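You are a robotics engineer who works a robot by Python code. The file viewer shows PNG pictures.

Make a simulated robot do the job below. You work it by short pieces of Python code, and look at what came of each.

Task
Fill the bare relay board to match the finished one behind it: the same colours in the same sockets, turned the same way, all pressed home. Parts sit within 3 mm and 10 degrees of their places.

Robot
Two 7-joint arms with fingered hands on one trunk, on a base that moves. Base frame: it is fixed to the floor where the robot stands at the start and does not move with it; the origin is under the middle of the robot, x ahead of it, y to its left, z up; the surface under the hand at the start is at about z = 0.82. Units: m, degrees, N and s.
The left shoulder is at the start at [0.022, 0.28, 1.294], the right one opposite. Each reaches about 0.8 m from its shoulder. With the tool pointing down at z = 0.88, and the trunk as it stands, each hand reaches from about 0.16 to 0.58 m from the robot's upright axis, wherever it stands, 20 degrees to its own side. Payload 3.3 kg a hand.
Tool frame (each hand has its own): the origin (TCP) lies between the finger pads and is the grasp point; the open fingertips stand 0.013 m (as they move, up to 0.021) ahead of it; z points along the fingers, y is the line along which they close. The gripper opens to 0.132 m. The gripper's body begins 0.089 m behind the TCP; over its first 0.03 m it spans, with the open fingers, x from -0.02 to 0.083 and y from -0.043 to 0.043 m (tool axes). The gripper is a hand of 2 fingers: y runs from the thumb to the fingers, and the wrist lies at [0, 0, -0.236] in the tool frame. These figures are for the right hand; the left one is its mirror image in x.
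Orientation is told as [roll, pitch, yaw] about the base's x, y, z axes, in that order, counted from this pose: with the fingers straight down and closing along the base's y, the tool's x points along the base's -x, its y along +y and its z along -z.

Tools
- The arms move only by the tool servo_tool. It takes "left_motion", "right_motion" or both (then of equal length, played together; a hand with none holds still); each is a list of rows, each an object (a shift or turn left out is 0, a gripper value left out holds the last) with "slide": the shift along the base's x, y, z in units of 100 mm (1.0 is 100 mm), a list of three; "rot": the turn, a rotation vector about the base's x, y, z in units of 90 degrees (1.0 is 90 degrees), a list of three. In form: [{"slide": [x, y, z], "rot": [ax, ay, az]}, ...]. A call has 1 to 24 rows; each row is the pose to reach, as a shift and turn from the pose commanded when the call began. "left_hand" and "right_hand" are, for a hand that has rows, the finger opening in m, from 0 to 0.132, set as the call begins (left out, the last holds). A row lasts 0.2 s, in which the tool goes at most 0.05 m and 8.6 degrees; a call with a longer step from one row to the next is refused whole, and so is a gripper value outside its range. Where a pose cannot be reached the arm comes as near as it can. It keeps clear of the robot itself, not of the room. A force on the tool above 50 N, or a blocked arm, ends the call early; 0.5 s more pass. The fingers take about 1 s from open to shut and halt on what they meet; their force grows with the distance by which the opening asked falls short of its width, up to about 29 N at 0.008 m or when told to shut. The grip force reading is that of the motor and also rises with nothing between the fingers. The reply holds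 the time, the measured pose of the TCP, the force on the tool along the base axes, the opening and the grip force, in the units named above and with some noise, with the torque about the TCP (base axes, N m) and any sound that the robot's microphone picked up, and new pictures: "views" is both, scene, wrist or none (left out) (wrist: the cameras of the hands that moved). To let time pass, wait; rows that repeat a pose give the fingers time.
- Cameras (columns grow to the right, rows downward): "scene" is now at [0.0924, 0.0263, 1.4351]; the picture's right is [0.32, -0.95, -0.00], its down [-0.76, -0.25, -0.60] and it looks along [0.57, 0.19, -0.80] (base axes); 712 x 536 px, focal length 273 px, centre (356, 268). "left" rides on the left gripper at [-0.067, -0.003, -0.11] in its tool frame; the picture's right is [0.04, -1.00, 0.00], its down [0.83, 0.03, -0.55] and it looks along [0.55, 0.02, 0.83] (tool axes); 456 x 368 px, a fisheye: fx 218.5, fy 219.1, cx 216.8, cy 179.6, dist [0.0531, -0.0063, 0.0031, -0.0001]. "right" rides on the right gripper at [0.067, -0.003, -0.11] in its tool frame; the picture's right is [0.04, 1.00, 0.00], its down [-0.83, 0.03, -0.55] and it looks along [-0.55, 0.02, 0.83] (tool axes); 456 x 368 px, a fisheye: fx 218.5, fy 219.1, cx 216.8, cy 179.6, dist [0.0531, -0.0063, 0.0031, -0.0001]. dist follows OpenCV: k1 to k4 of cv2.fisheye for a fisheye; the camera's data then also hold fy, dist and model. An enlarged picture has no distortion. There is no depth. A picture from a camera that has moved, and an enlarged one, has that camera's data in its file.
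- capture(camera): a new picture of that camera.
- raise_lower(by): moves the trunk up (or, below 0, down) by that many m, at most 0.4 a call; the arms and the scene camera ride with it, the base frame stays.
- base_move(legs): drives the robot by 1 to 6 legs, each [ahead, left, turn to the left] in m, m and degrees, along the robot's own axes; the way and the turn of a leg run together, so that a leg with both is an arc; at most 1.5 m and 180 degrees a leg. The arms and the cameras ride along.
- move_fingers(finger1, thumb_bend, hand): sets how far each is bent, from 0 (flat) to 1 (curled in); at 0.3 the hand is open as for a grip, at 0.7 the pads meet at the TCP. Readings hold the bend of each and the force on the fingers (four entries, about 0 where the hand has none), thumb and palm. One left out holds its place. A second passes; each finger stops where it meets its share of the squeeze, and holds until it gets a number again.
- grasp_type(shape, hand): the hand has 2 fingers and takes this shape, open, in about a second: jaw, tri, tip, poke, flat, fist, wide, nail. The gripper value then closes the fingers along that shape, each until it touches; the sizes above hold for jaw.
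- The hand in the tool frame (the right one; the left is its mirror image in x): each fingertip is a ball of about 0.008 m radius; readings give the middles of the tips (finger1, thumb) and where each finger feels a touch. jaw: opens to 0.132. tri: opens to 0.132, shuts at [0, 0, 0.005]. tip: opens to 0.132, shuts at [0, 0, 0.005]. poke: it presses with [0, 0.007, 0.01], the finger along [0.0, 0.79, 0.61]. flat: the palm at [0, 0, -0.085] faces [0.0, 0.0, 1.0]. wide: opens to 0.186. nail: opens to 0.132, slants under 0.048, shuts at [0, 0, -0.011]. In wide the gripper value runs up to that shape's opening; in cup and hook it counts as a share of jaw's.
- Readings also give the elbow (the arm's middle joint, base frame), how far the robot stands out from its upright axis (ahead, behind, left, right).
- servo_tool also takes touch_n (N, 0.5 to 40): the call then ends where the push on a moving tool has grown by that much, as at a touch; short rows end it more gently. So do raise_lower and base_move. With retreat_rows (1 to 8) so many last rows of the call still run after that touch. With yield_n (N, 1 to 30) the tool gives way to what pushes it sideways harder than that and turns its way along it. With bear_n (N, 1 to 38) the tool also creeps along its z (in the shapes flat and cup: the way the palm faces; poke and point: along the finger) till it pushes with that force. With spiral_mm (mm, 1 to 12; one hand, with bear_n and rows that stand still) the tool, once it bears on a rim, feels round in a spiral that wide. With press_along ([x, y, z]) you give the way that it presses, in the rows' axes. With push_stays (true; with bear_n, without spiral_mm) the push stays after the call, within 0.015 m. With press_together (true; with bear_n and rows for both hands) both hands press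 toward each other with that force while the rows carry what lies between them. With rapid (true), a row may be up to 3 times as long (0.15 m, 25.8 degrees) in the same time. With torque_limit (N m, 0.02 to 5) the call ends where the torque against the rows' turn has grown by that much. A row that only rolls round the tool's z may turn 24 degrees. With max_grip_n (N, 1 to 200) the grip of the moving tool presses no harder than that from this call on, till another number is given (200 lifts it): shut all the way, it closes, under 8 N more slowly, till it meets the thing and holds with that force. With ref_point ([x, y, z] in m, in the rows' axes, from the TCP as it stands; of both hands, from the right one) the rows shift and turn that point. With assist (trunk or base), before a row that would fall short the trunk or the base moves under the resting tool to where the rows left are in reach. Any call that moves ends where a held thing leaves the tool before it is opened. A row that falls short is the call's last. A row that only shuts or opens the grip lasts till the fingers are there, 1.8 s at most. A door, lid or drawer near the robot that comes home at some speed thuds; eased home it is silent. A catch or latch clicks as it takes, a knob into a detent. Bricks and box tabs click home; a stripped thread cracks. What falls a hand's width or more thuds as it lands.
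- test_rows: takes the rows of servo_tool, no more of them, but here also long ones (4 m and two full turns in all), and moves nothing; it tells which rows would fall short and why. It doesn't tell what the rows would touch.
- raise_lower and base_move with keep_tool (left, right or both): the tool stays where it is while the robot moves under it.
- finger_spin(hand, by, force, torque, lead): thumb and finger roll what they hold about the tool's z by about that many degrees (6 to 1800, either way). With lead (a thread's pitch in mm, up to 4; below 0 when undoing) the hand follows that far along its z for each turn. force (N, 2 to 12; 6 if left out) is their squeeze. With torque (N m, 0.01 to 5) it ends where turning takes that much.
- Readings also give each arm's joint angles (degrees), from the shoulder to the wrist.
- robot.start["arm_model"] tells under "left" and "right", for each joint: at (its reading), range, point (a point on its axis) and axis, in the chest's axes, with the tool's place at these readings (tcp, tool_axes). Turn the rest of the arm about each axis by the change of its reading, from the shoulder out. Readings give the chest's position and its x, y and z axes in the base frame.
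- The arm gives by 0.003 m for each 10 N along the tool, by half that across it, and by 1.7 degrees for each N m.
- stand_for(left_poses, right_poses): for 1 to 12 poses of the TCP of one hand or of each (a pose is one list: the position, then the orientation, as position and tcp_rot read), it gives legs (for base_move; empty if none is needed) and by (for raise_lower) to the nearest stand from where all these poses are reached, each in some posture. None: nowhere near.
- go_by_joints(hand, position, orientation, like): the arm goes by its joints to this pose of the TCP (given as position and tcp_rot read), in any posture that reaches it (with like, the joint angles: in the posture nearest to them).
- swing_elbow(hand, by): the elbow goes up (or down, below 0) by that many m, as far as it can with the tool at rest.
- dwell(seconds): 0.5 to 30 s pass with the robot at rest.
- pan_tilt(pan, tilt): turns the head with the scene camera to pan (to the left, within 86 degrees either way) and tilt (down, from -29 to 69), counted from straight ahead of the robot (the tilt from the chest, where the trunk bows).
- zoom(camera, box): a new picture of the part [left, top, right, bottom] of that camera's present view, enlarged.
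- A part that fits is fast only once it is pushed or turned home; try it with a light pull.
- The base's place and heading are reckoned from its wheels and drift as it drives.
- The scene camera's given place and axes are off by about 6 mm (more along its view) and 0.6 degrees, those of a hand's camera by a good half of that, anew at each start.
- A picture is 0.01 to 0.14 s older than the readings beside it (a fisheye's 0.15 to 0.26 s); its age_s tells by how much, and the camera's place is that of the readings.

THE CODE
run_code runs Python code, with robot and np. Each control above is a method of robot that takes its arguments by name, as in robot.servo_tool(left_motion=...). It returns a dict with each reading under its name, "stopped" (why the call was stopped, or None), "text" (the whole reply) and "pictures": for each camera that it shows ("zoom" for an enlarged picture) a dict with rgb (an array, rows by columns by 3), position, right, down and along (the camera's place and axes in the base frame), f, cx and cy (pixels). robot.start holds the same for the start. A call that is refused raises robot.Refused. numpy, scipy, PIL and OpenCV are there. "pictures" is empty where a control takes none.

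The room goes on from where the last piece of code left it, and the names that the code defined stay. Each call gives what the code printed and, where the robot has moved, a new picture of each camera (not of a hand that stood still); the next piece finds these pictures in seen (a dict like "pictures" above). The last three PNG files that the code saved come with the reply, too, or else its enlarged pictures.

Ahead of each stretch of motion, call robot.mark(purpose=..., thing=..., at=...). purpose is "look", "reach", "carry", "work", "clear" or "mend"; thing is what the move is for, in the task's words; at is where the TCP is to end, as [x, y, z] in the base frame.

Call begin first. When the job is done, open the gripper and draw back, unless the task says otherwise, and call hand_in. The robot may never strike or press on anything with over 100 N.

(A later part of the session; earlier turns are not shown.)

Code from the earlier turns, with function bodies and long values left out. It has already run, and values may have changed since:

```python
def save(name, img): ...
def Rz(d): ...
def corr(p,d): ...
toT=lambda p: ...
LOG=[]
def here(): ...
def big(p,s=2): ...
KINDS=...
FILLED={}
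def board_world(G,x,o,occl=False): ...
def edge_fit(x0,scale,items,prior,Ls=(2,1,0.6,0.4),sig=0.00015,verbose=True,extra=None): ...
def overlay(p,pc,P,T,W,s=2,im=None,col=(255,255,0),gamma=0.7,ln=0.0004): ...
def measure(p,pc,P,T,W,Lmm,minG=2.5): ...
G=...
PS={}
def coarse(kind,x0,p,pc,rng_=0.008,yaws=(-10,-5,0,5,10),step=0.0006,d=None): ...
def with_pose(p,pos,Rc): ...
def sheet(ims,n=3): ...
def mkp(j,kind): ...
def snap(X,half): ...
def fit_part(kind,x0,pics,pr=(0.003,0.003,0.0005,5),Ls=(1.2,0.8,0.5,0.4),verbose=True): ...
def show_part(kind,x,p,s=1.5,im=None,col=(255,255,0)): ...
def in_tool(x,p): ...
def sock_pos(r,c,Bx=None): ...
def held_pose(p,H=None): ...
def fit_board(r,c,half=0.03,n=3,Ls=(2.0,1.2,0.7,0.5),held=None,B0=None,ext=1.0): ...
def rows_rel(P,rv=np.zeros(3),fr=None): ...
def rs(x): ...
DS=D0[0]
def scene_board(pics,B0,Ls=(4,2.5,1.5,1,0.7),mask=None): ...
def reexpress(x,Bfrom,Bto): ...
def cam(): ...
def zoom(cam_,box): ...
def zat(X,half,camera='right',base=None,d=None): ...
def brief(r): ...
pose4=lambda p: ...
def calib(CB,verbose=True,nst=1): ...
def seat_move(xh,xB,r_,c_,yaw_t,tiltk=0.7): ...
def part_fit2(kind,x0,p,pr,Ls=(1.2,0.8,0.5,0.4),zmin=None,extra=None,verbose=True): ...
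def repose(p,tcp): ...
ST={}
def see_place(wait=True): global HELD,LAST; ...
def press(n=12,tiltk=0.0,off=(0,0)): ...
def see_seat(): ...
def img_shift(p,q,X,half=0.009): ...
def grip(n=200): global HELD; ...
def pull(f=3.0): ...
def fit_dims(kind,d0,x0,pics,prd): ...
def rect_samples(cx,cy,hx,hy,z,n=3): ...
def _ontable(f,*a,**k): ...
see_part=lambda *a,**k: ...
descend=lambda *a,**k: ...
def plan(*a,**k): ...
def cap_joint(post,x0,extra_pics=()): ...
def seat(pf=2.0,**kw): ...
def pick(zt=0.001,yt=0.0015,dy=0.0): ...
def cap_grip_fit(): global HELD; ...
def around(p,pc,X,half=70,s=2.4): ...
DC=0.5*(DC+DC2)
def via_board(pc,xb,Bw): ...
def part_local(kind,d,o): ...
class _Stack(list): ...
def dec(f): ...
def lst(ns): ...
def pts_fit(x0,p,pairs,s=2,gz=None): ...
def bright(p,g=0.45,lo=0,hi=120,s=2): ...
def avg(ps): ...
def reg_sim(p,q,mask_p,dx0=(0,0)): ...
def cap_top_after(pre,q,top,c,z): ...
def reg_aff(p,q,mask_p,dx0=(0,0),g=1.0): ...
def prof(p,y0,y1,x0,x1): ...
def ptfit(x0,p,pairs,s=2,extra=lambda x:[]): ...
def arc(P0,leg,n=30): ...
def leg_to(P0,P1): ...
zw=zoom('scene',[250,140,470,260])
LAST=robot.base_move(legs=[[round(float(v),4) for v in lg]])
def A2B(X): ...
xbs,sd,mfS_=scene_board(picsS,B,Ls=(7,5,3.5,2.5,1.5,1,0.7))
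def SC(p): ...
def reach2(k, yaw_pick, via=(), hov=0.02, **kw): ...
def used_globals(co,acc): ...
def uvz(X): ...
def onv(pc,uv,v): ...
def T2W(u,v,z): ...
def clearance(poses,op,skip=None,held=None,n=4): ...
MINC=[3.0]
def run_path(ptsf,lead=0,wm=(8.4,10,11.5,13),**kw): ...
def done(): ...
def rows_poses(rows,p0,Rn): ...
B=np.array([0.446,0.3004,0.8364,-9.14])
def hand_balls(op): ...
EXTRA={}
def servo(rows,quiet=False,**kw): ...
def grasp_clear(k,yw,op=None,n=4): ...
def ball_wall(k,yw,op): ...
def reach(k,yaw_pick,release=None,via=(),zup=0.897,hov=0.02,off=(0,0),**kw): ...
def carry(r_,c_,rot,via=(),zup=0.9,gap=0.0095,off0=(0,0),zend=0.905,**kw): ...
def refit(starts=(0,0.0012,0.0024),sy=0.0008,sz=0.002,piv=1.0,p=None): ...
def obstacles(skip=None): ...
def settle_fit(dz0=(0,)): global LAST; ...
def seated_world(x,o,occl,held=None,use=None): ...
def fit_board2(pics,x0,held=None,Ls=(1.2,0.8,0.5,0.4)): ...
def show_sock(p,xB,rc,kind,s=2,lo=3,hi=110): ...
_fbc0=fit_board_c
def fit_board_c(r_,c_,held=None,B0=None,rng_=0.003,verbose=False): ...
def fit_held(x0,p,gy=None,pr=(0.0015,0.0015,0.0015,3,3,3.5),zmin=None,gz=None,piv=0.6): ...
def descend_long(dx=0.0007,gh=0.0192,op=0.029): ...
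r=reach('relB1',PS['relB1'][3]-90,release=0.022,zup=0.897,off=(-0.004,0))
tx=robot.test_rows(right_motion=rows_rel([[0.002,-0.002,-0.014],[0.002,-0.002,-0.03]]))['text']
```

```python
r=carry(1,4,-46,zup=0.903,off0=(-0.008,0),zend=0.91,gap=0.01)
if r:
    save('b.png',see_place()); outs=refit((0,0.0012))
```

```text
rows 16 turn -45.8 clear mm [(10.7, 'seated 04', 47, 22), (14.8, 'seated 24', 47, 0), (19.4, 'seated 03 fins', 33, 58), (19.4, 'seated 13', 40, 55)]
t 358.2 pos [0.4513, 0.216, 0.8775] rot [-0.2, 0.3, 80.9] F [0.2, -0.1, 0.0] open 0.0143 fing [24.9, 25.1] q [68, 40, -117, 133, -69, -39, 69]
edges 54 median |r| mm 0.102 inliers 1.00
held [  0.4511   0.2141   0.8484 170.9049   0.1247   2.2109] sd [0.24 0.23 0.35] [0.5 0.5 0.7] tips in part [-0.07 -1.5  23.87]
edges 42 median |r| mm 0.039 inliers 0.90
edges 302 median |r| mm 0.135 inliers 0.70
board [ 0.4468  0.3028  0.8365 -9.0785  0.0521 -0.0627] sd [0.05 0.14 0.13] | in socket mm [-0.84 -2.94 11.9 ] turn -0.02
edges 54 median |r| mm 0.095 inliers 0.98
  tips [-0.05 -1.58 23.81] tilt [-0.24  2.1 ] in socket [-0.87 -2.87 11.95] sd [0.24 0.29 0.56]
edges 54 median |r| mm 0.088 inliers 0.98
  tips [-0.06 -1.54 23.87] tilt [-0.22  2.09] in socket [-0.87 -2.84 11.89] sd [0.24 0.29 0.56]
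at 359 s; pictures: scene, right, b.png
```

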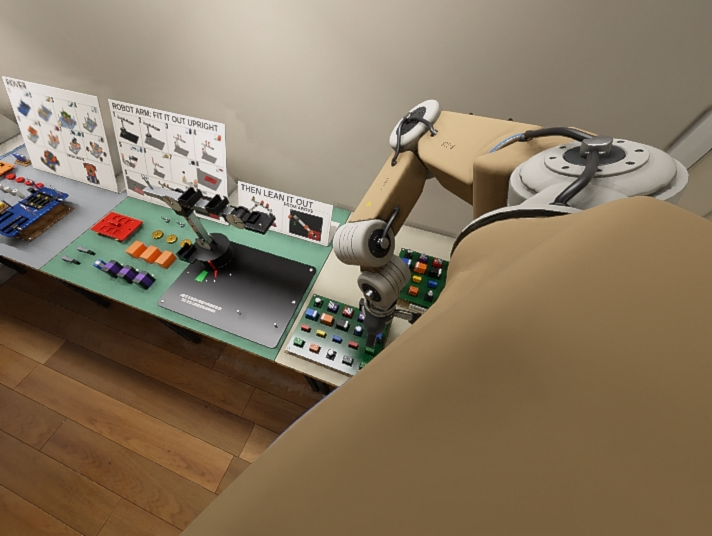

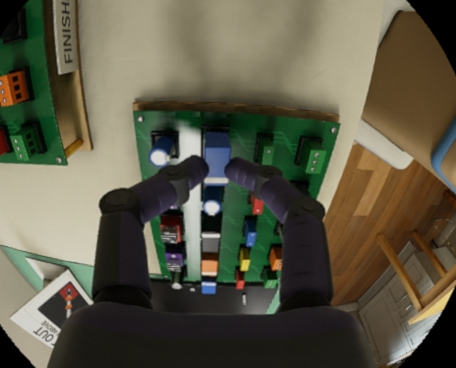

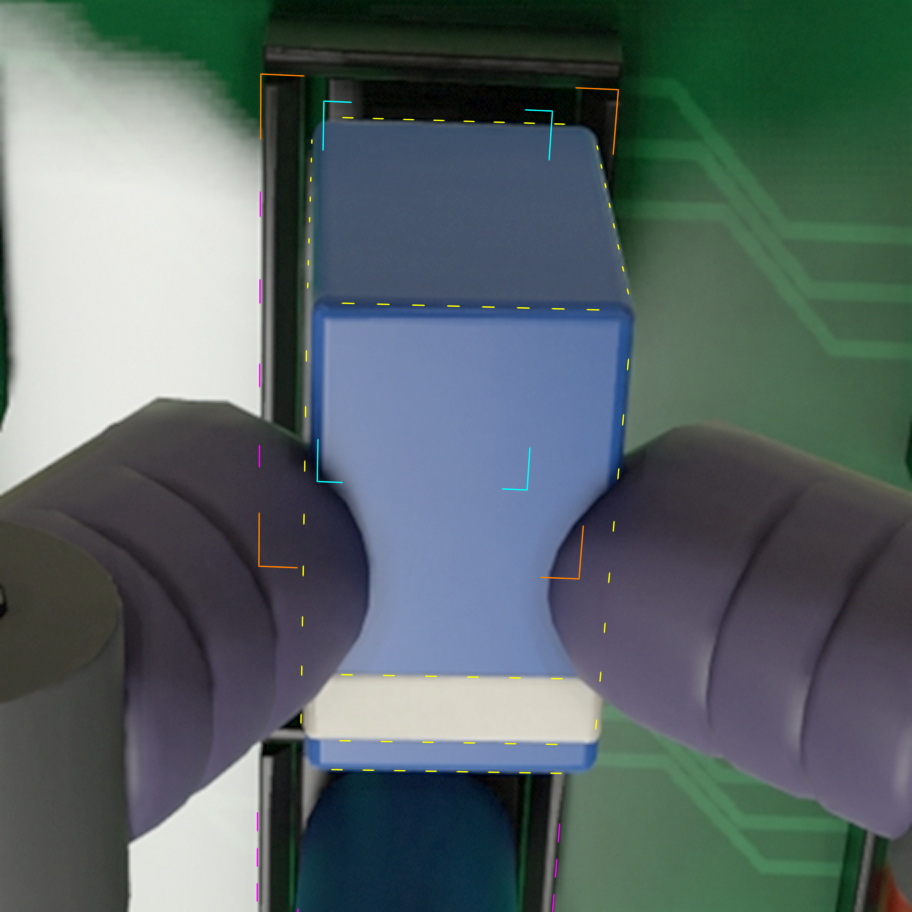

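```python
cands=[]
for dv in (-0.001,0,0.001):
    x0=np.r_[B,0,0]; x0[:3]+=Rz(B[3])@[0.0005,dv,0]
    x,sd,mf2=fit_board2(ST['pics'],x0,held=('relay',ST['xh'])); print(x.round(4),((Rz(x[3]).T@(ST['xh'][:3]-sock_pos(1,4,x)))*1000).round(2)); cands.append(x)
xB2=cands[1]
save('a.png',show_sock(ST['hp'],xB2,(1,4),'relay',hi=200))
save('b.png',sheet([overlay(p,corr(p,DC),*mf2(xB2,corr(p,DC)['position'],True),s=1,col=(255,0,255)) for p in ST['pics']],3))
```

```text
edges 426 median |r| mm 0.082 inliers 0.91
[ 0.4465  0.3011  0.8363 -9.1234  0.0136 -0.0975] [-0.76 -1.17 12.03]
edges 426 median |r| mm 0.081 inliers 0.91
[ 0.4465  0.3011  0.8363 -9.1202  0.0147 -0.0959] [-0.76 -1.17 12.03]
edges 426 median |r| mm 0.081 inliers 0.91
[ 0.4465  0.3011  0.8363 -9.1211  0.0135 -0.0972] [-0.76 -1.18 12.03]
at 359 s; pictures: a.png, b.png
```

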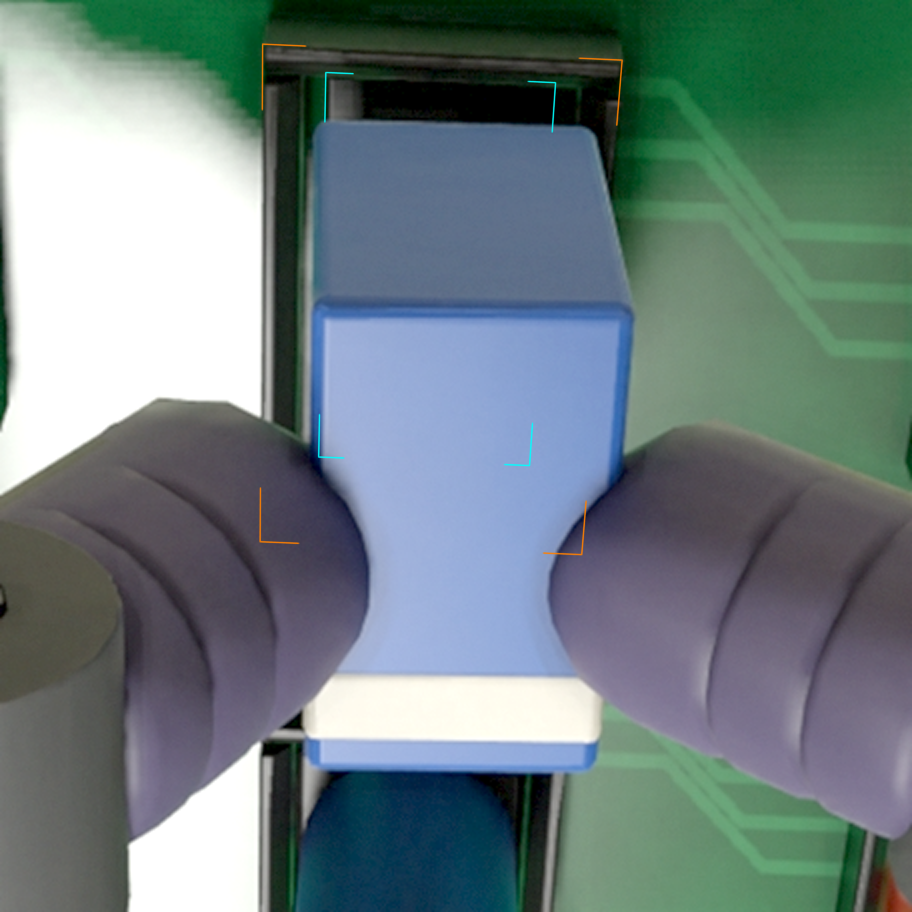

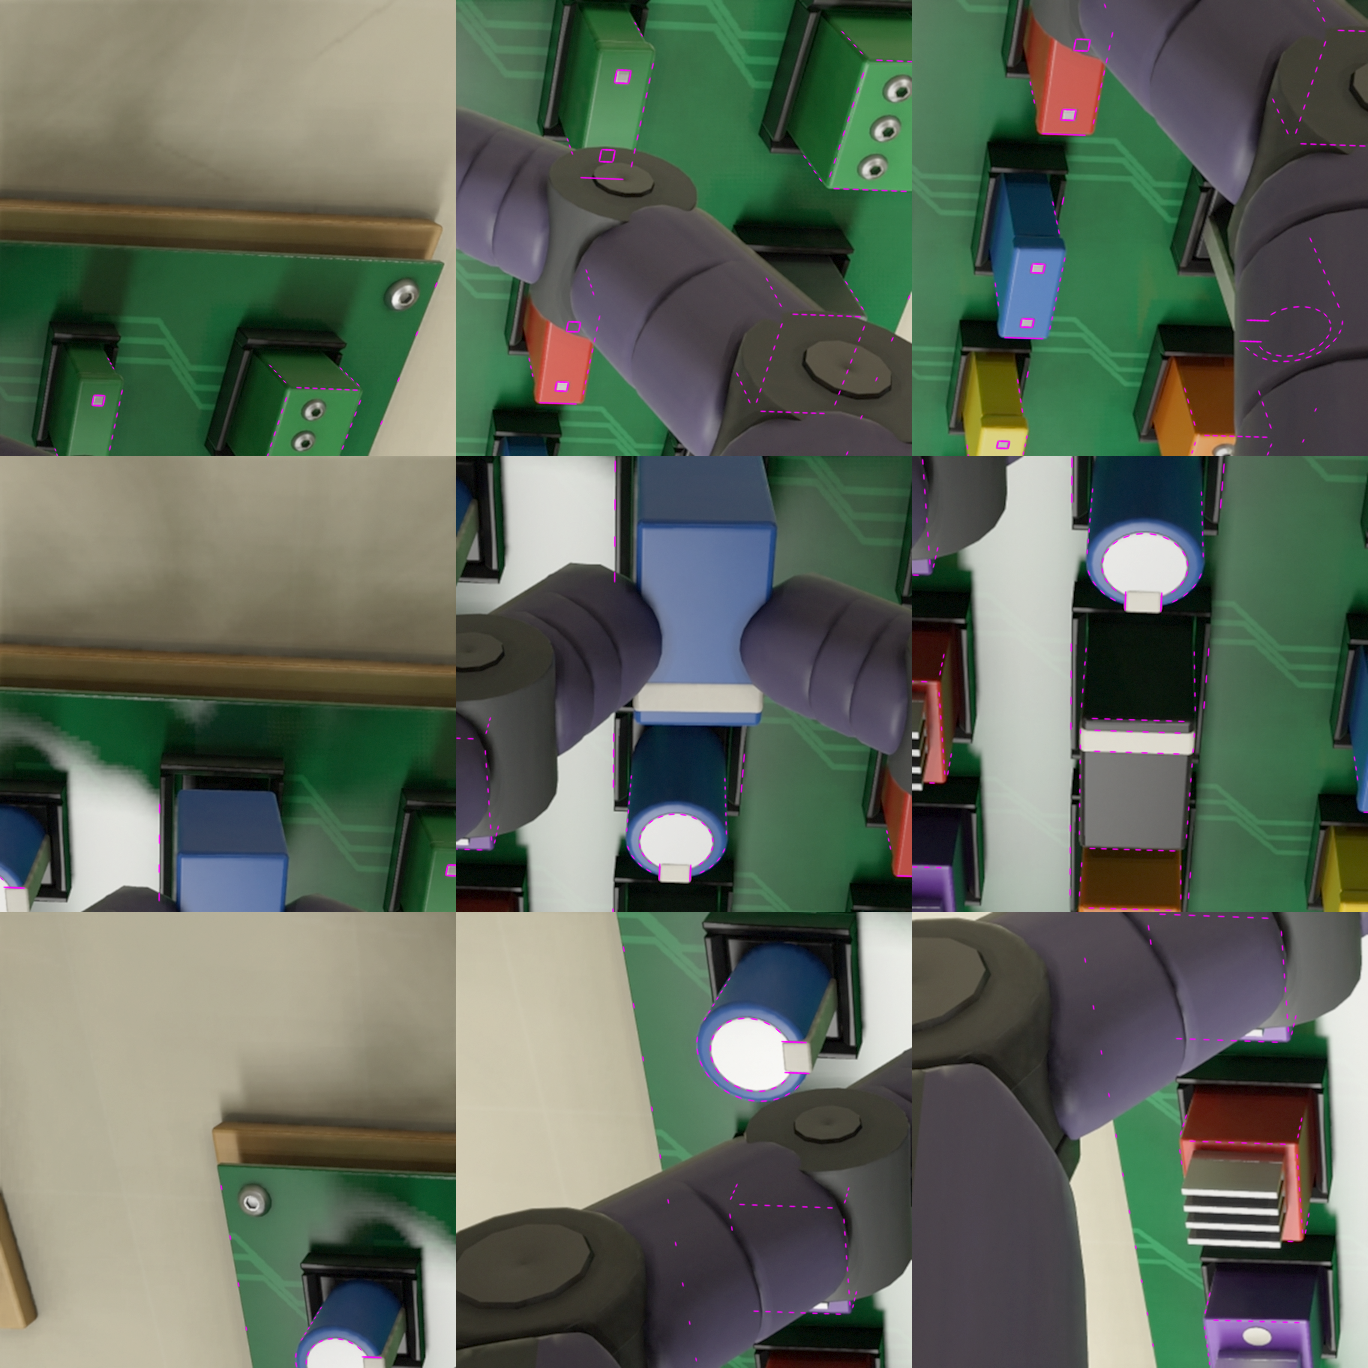

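```python
ST['xB']=xB2
def fit_board_c(r_,c_,held=None,B0=None,rng_=0.003,verbose=False):
    _,_,pics_,_=_fbc0(r_,c_,held,B0,0.0004)
    x0=np.r_[(B if B0 is None else B0)[:4],0,0]
    x,sd,mf_=fit_board2(pics_,x0,held=held,Ls=(1.6,1.2,0.8,0.5,0.4))
    return x,sd,pics_,mf_
tx=robot.test_rows(right_motion=rows_rel([[0,0,-0.007],[0,0,-0.014],[0,0,-0.021]]))['text']; print(tx[:30])
if tx.startswith('every row'): seat(n=12,pf=1.2,tiltk=0,off=(0.0002,0.0001))
```

```text
every row is in reach
right fi
move mm [  1.15   1.1  -12.03] turn [ 0.    0.   -0.02]
t 361.6 pos [0.4519, 0.216, 0.8627] rot [-0.1, 0.4, 80.9] F [1.5, -1.4, 4.1] open 0.015 fing [27.9, 29.1] q [66, 41, -117, 130, -66, -40, 64]
   > heard: snap
   > stopped in row 12 (right hand): the force on the tool changed by as much as was asked; the commanded pose now lies on the row's line, as far along as the tool got
t 362.2 pos [0.4517, 0.216, 0.8631] rot [0.0, 0.2, 80.9] F [2.6, -0.6, -2.0] open 0.0149 fing [26.0, 28.8] q [66, 41, -117, 130, -67, -40, 65]
edges 43 median |r| mm 0.038 inliers 0.86
edges 415 median |r| mm 0.085 inliers 0.91
by the grip, in socket mm [ 0.66  0.16 -0.59] tips [[0.0004, 0.0137, 0.0032], [-0.0001, -0.0132, 0.0031]]
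seated True rim False
at 362 s; pictures: scene, right, c.png
```

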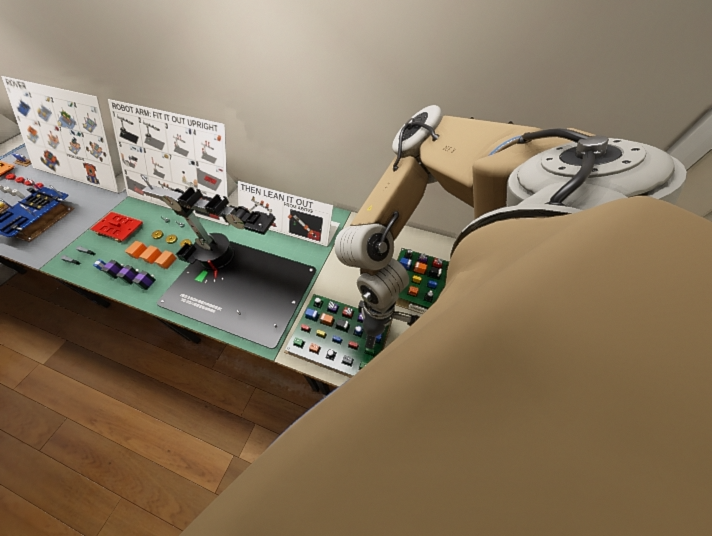

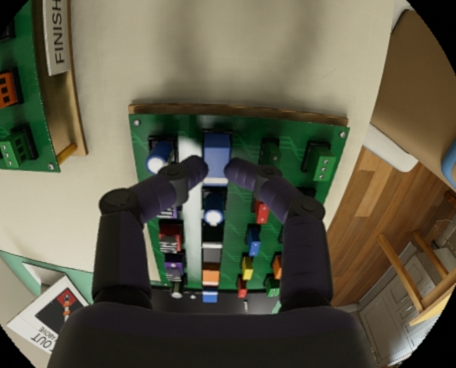

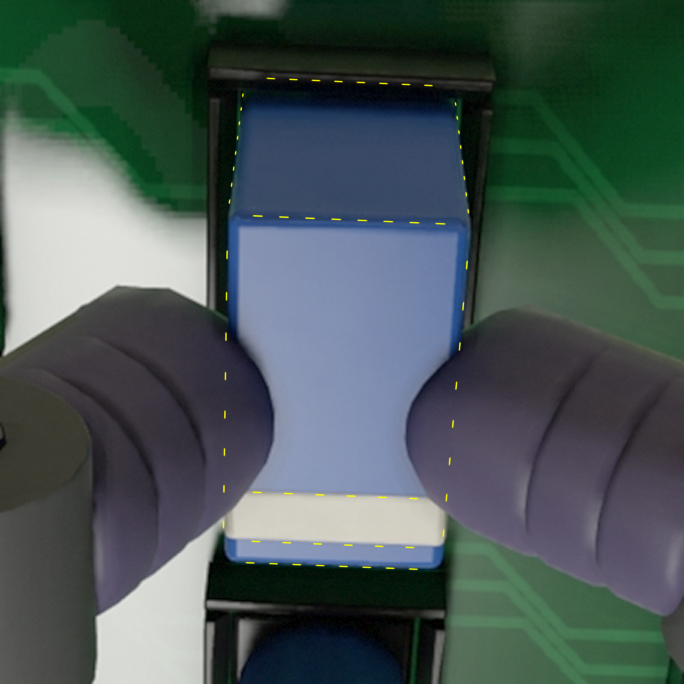

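```python
t,R=here()
for cand in [(0.22,0.16,1.0),(0.25,0.18,1.0),(0.27,0.2,1.0)]:
    END=T2W(*cand)
    rows=plan(t,R,[np.r_[t[:2],0.91,0],np.r_[END,0]],nmax=99)
    tx=robot.test_rows(right_motion=rows)['text']; print(cand,len(rows),tx[:120])
    if tx.startswith('every row'): break
if tx.startswith('every row'):
    robot.mark(purpose='clear',thing='blue relay',at=[float(v) for v in END])
    MINC[0]=0.2
    r=run_path(lambda p0,y0:[np.r_[p0[:2],0.905,0]],2,right_hand=0.019)
    MINC[0]=3; ST['last']=None
    if r: r=run_path(lambda p0,y0:[np.r_[p0[:2],0.925,0],np.r_[END,0]],right_hand=0.10)
```

```text
(0.22, 0.16, 1.0) 10 right hand would fall short: row 5, 6, 7, 8, 9, 10 (row 5: joint 4 at its end (1 is at the shoulder); short by 0.018 m a
(0.25, 0.18, 1.0) 10 right hand would fall short: row 5, 6, 7, 8, 9, 10 (row 5: joint 3, 4 at its end (1 is at the shoulder); short by 0.016 
(0.27, 0.2, 1.0) 11 right hand would fall short: row 6, 7, 8, 9, 10, 11 (row 6: joint 3, 4 at its end (1 is at the shoulder); short by 0.031
at 362 s; pictures: scene
```

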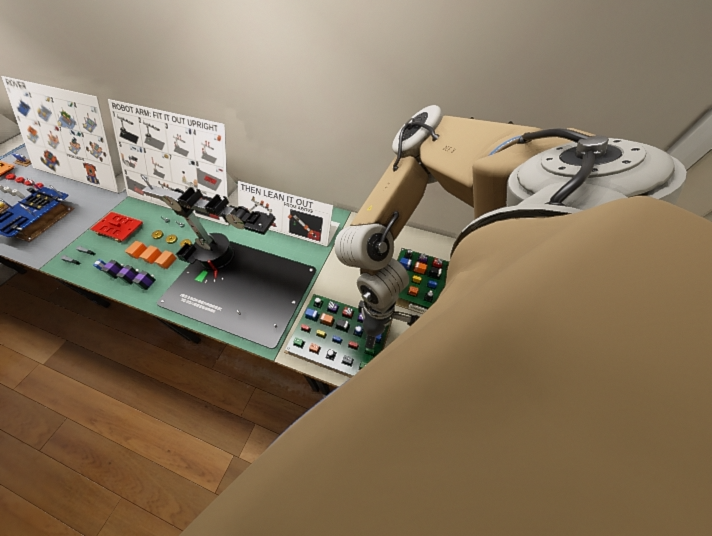

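```python
for cand in [(0.24,0.30,1.0),(0.26,0.31,0.995),(0.28,0.33,0.99)]:
    END=T2W(*cand)
    rows=plan(t,R,[np.r_[t[:2],0.91,0],np.r_[END,0]],nmax=99)
    tx=robot.test_rows(right_motion=rows)['text']; print(cand,len(rows),tx[:120])
    if tx.startswith('every row'): break
if tx.startswith('every row'):
    robot.mark(purpose='clear',thing='blue relay',at=[float(v) for v in END])
    MINC[0]=0.2
    r=run_path(lambda p0,y0:[np.r_[p0[:2],0.90,0]],2,right_hand=0.019)
    MINC[0]=3; ST['last']=None
    if r: r=run_path(lambda p0,y0:[np.r_[p0[:2],0.912,0],np.r_[END,0]],right_hand=0.10)
```

```text
(0.24, 0.3, 1.0) 10 every row is in reach
right fingertips at the last pose, as now bent (base frame): [[0.55, 0.219, 0.998], [0.576, 0.215,
rows 7 turn 0.0 clear mm [(0.8, 'seated 04', 0, 23), (6.1, 'seated 24', 0, 2), (22.7, 'seated 03 fins', 0, 23), (23.5, 'seated 03', 0, 22)]
t 364.1 pos [0.4518, 0.2178, 0.9024] rot [0.2, -0.3, 80.9] F [0.8, -0.6, -0.5] open 0.0198 fing [0.0, 0.0] q [75, 39, -120, 138, -70, -37, 75]
rows 7 turn 0.0 clear mm [(30.9, 'seated 04', 0, 21), (34.6, 'seated 34', 0, 0), (37.4, 'seated 24', 0, 0), (41.8, 'seated 03 fins', 0, 21)]
t 366.0 pos [0.5637, 0.2161, 1.001] rot [0.3, 0.0, 81.0] F [-0.2, -0.2, 0.3] open 0.0998 fing [0.0, 0.0] q [105, 68, -118, 141, -76, -7, 50]
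at 366 s; pictures: scene, right
```

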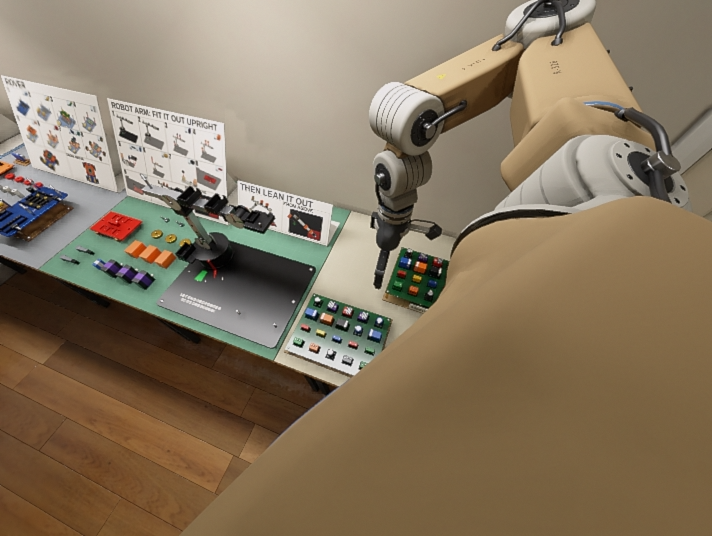

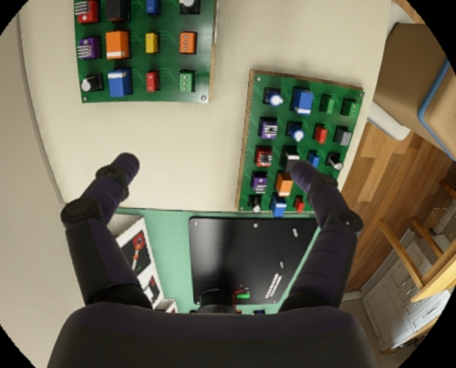

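```python
for r_,_ in LOG:
    for l in r_['text'].split('\n'):
        if l.startswith('heard'): print(r_['time'],l,end=' | ')
print()
b_=cam(); picsF=[]
for u in (-0.05,0,0.05):
    for v in (-0.08,-0.027,0.027,0.08):
        z=zat(B[:3]+Rz(B[3])@[u,v,0.01],0.036,base=b_)
        if z is not None: z['tips']=None; picsF.append(z)
bs=robot.capture(camera='scene')['pictures']['scene']
picsS=[zat(B[:3]+Rz(B[3])@[u,v,0.005],0.055,camera='scene',base=bs) for u in(-0.04,0.04) for v in(-0.065,0,0.065)]
for p in picsS: p['tips']=None
def mfAll(x,o,occl):
    P1,T1,W1=board_world(G,x,o,occl); P2,T2,W2=seated_world(x,o,occl); return np.vstack([P1,P2]),np.vstack([T1,T2]),np.r_[W1,W2]
xS,sd,_=edge_fit(xbs,[0.001]*3+[0.3]*3,[(picsS,lambda x,p:corr(p,DS),mfAll)],(0.006,0.006,0.006,0.8,0.5,0.5),Ls=(4,2.5,1.5,1,0.7)); print(xS.round(4))
zb=zoom('scene',[280,285,400,385]); pc=corr(zb,DS)
save('a.png',overlay(zb,pc,*seated_world(xS,pc['position'],True),s=2,col=(255,0,255),gamma=1.0,ln=0.0004))
zr=zoom('right',[225,60,375,225]); save('b.png',np.rot90(np.asarray(big(zr,2)),-1).copy())
save('c.png',big(zw,2))
```

```text
22.6 heard: snap | 24.7 heard: pop | 31.8 heard: snap | 36.8 heard: pop | 44.3 heard: snap | 65.6 heard: snap | 80.8 heard: snap | 96.5 heard: snap | 97.1 heard: pop | 101.5 heard: snap | 118.2 heard: snap | 130.8 heard: snap | 144.6 heard: snap | 160.5 heard: snap | 181.7 heard: snap | 198.0 heard: snap | 214.9 heard: snap | 230.8 heard: snap | 248.2 heard: snap | 265.4 heard: snap | 279.3 heard: snap | 293.8 heard: snap | 311.3 heard: snap | 328.8 heard: snap | 345.6 heard: snap | 361.6 heard: snap | 
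edges 958 median |r| mm 0.150 inliers 0.68
[ 0.4568  0.3017  0.8279 -9.3513  0.3062 -0.4217]
at 366 s; pictures: a.png, b.png, c.png
```

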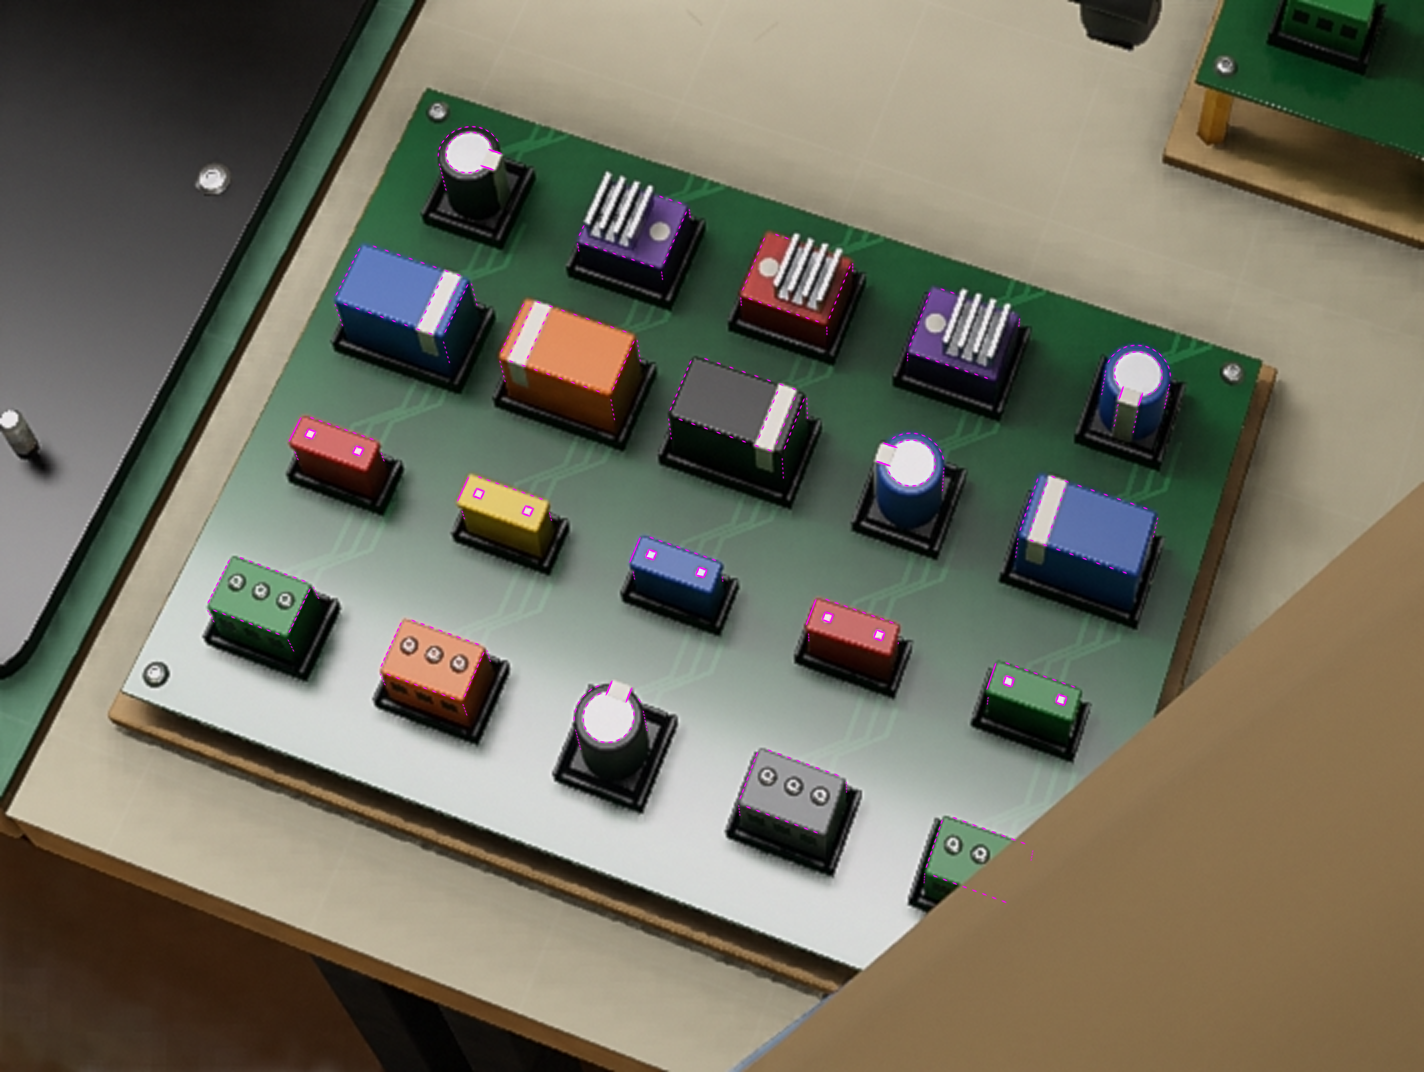

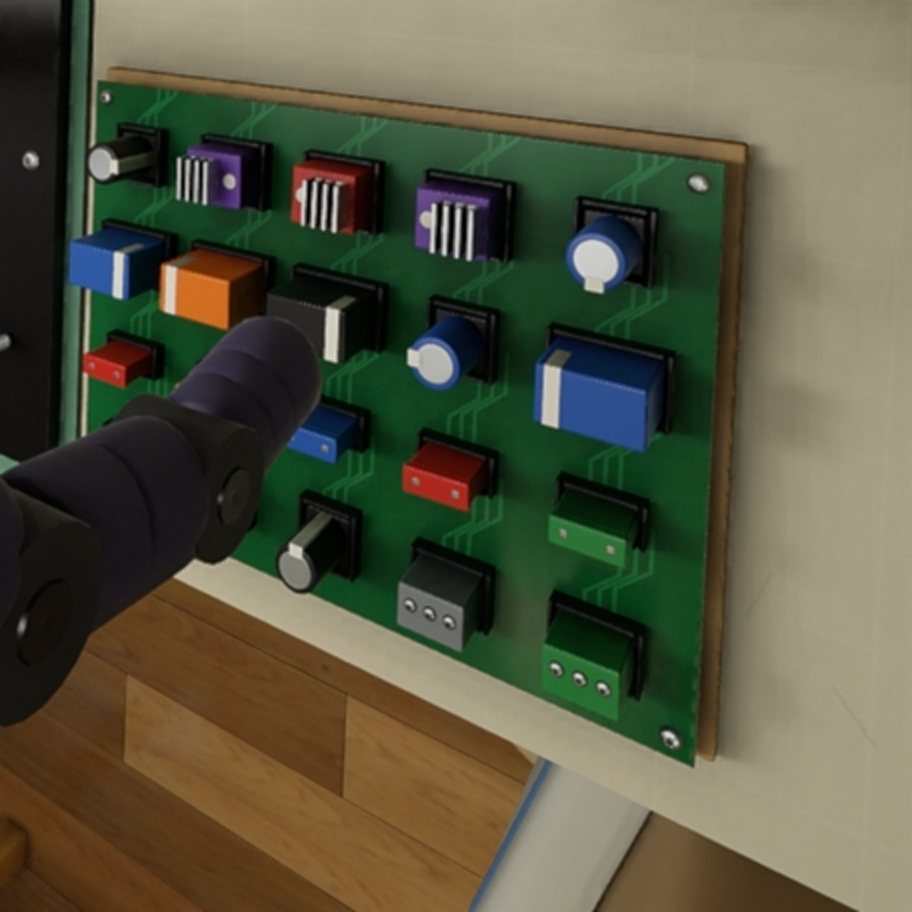

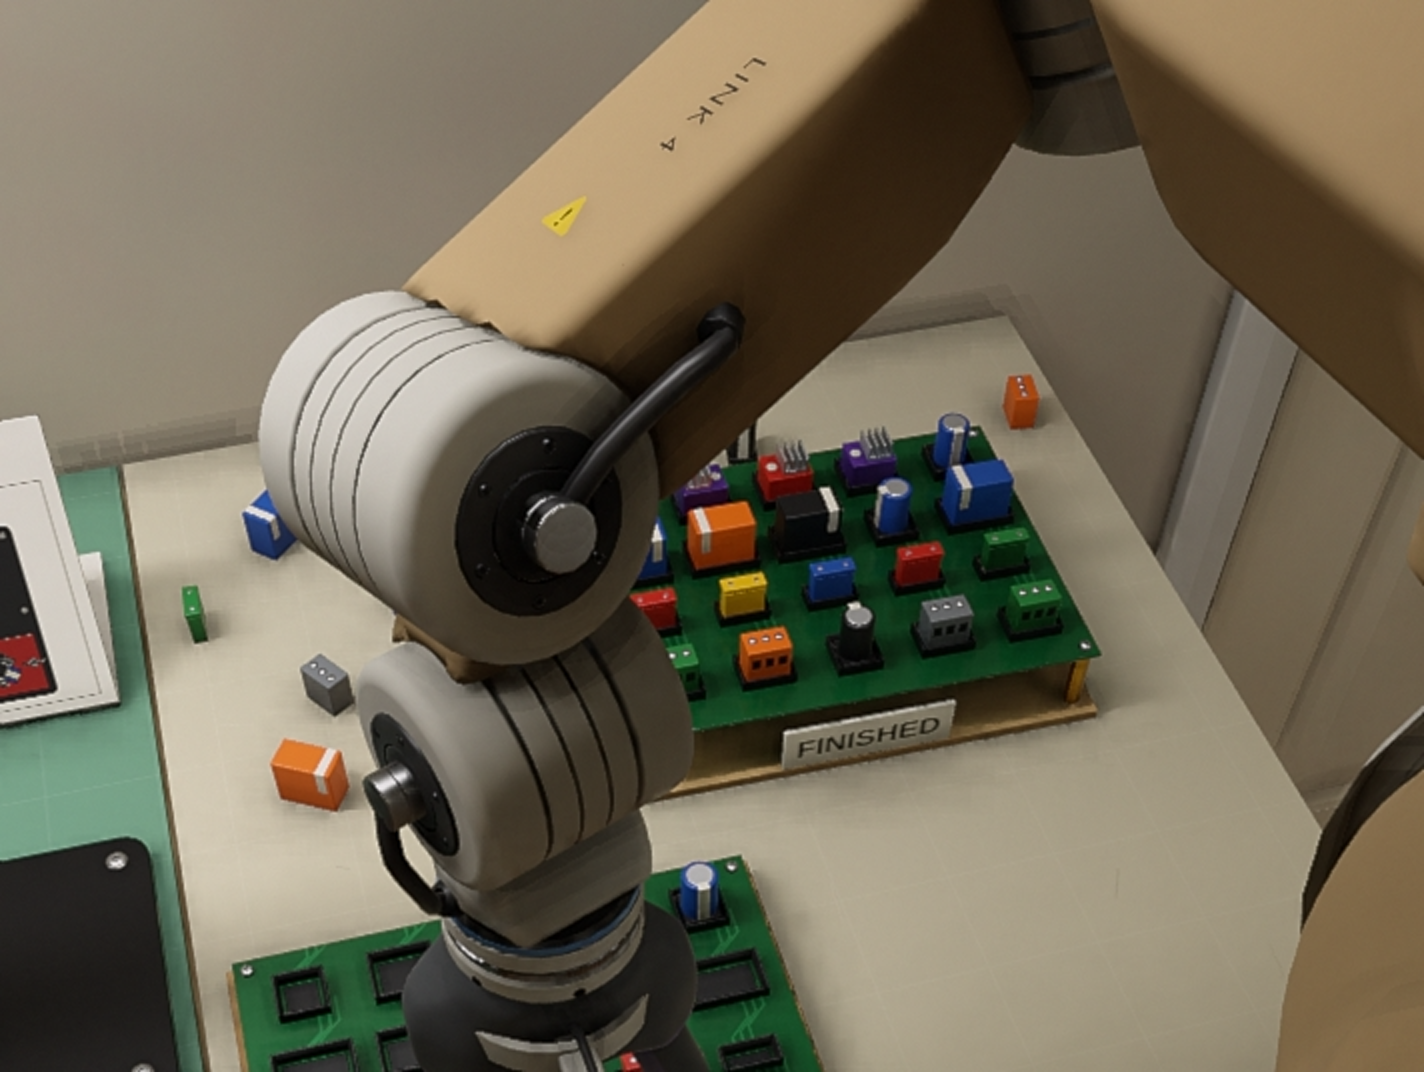

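```python
for p in picsF: p['tips']=LAST['right_fingertips']
def mfAll2(x,o,occl): return mfAll(x,o,occl)
xF,sd,_=edge_fit(np.r_[B,0,0],[0.001]*3+[0.3]*3,[(picsF,lambda x,p:corr(p,DC),mfAll)],(0.004,0.004,0.004,0.8,0.4,0.4),Ls=(3,2,1.2,0.8,0.5)); print(xF.round(4))
for rc in sorted(FILLED):
    k=KINDS[rc[0]][rc[1]]
    def mk_(xb):
        def mf(dx,o,occl):
            P,T,W=seated_world(xb,o,occl,use=[rc]); S=sock_pos(*rc,xb); Rd_=Rz(dx[3])
            return (P-S)@Rd_.T+S+Rz(xb[3])@dx[:3],T@Rd_.T,W
        return mf
    try:
        dx,sd,M=edge_fit(np.zeros(4),[0.001]*3+[2],[(picsF,lambda x,p:corr(p,DC),mk_(xF)),(picsS,lambda x,p:corr(p,DS),mk_(xS))],(0.002,0.002,0.002,5),Ls=(1.2,0.8,0.5),verbose=False)
        print(rc,FILLED[rc],'mm',(dx[:3]*1000).round(1),'deg',dx[3].round(1),'sd z',round(sd[2]*1000,1))
    except Exception as e: print(rc,'err',e)
```

```text
edges 808 median |r| mm 0.092 inliers 0.85
[ 0.4482  0.3015  0.8366 -9.1686  0.0287 -0.1242]
(0, 0) capK2 mm [-0.1  0.  -0.1] deg 0.8 sd z 0.2
(0, 1) chipP1 mm [-0.   0.1 -0.2] deg 0.8 sd z 0.3
(0, 2) chipR mm [0.  0.  0.2] deg -0.6 sd z 0.3
(0, 3) chipP2 mm [ 0.1 -0.1  0.2] deg 0.6 sd z 0.4
(0, 4) capB1 mm [-0.   0.  -0.1] deg 0.1 sd z 0.3
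(1, 0) relB2 mm [-0.1  0.2 -0.3] deg 0.9 sd z 0.2
(1, 1) relO mm [-0.  -0.1 -0.1] deg -0.2 sd z 0.2
(1, 2) relK mm [ 0.   0.2 -0. ] deg 0.7 sd z 0.3
(1, 3) capB2 mm [-0.   0.1 -0. ] deg -0.3 sd z 0.2
(1, 4) relB1 mm [-0.1 -0.1 -0.2] deg -0.5 sd z 0.2
(2, 0) fuseR1 mm [0.  0.  0.3] deg 0.1 sd z 0.2
(2, 1) fuseY mm [-0.1 -0.1  0. ] deg 0.4 sd z 1.8
(2, 2) fuseB mm [-0.4  0.2 -0.5] deg 0.4 sd z 0.2
(2, 3) fuseR2 mm [0.  0.1 0.3] deg 1.3 sd z 0.2
(2, 4) fuseG mm [-0.4  0.1 -0.6] deg 0.1 sd z 0.2
(3, 0) termG1 mm [ 0.1  0.1 -0.2] deg -0.6 sd z 1.8
(3, 1) termO mm [0.1 0.  0. ] deg 0.5 sd z 1.8
(3, 2) capK1 mm [ 0.  0. -0.] deg -0.5 sd z 0.2
(3, 3) termS mm [0.1 0.1 0.1] deg -0.2 sd z 0.2
(3, 4) termG2 mm [ 0.1 -0.1  0. ] deg 0.6 sd z 0.2
at 366 s; pictures: none, as the robot has not moved
```

Request:
hand_in()

```text
Handed in.
```

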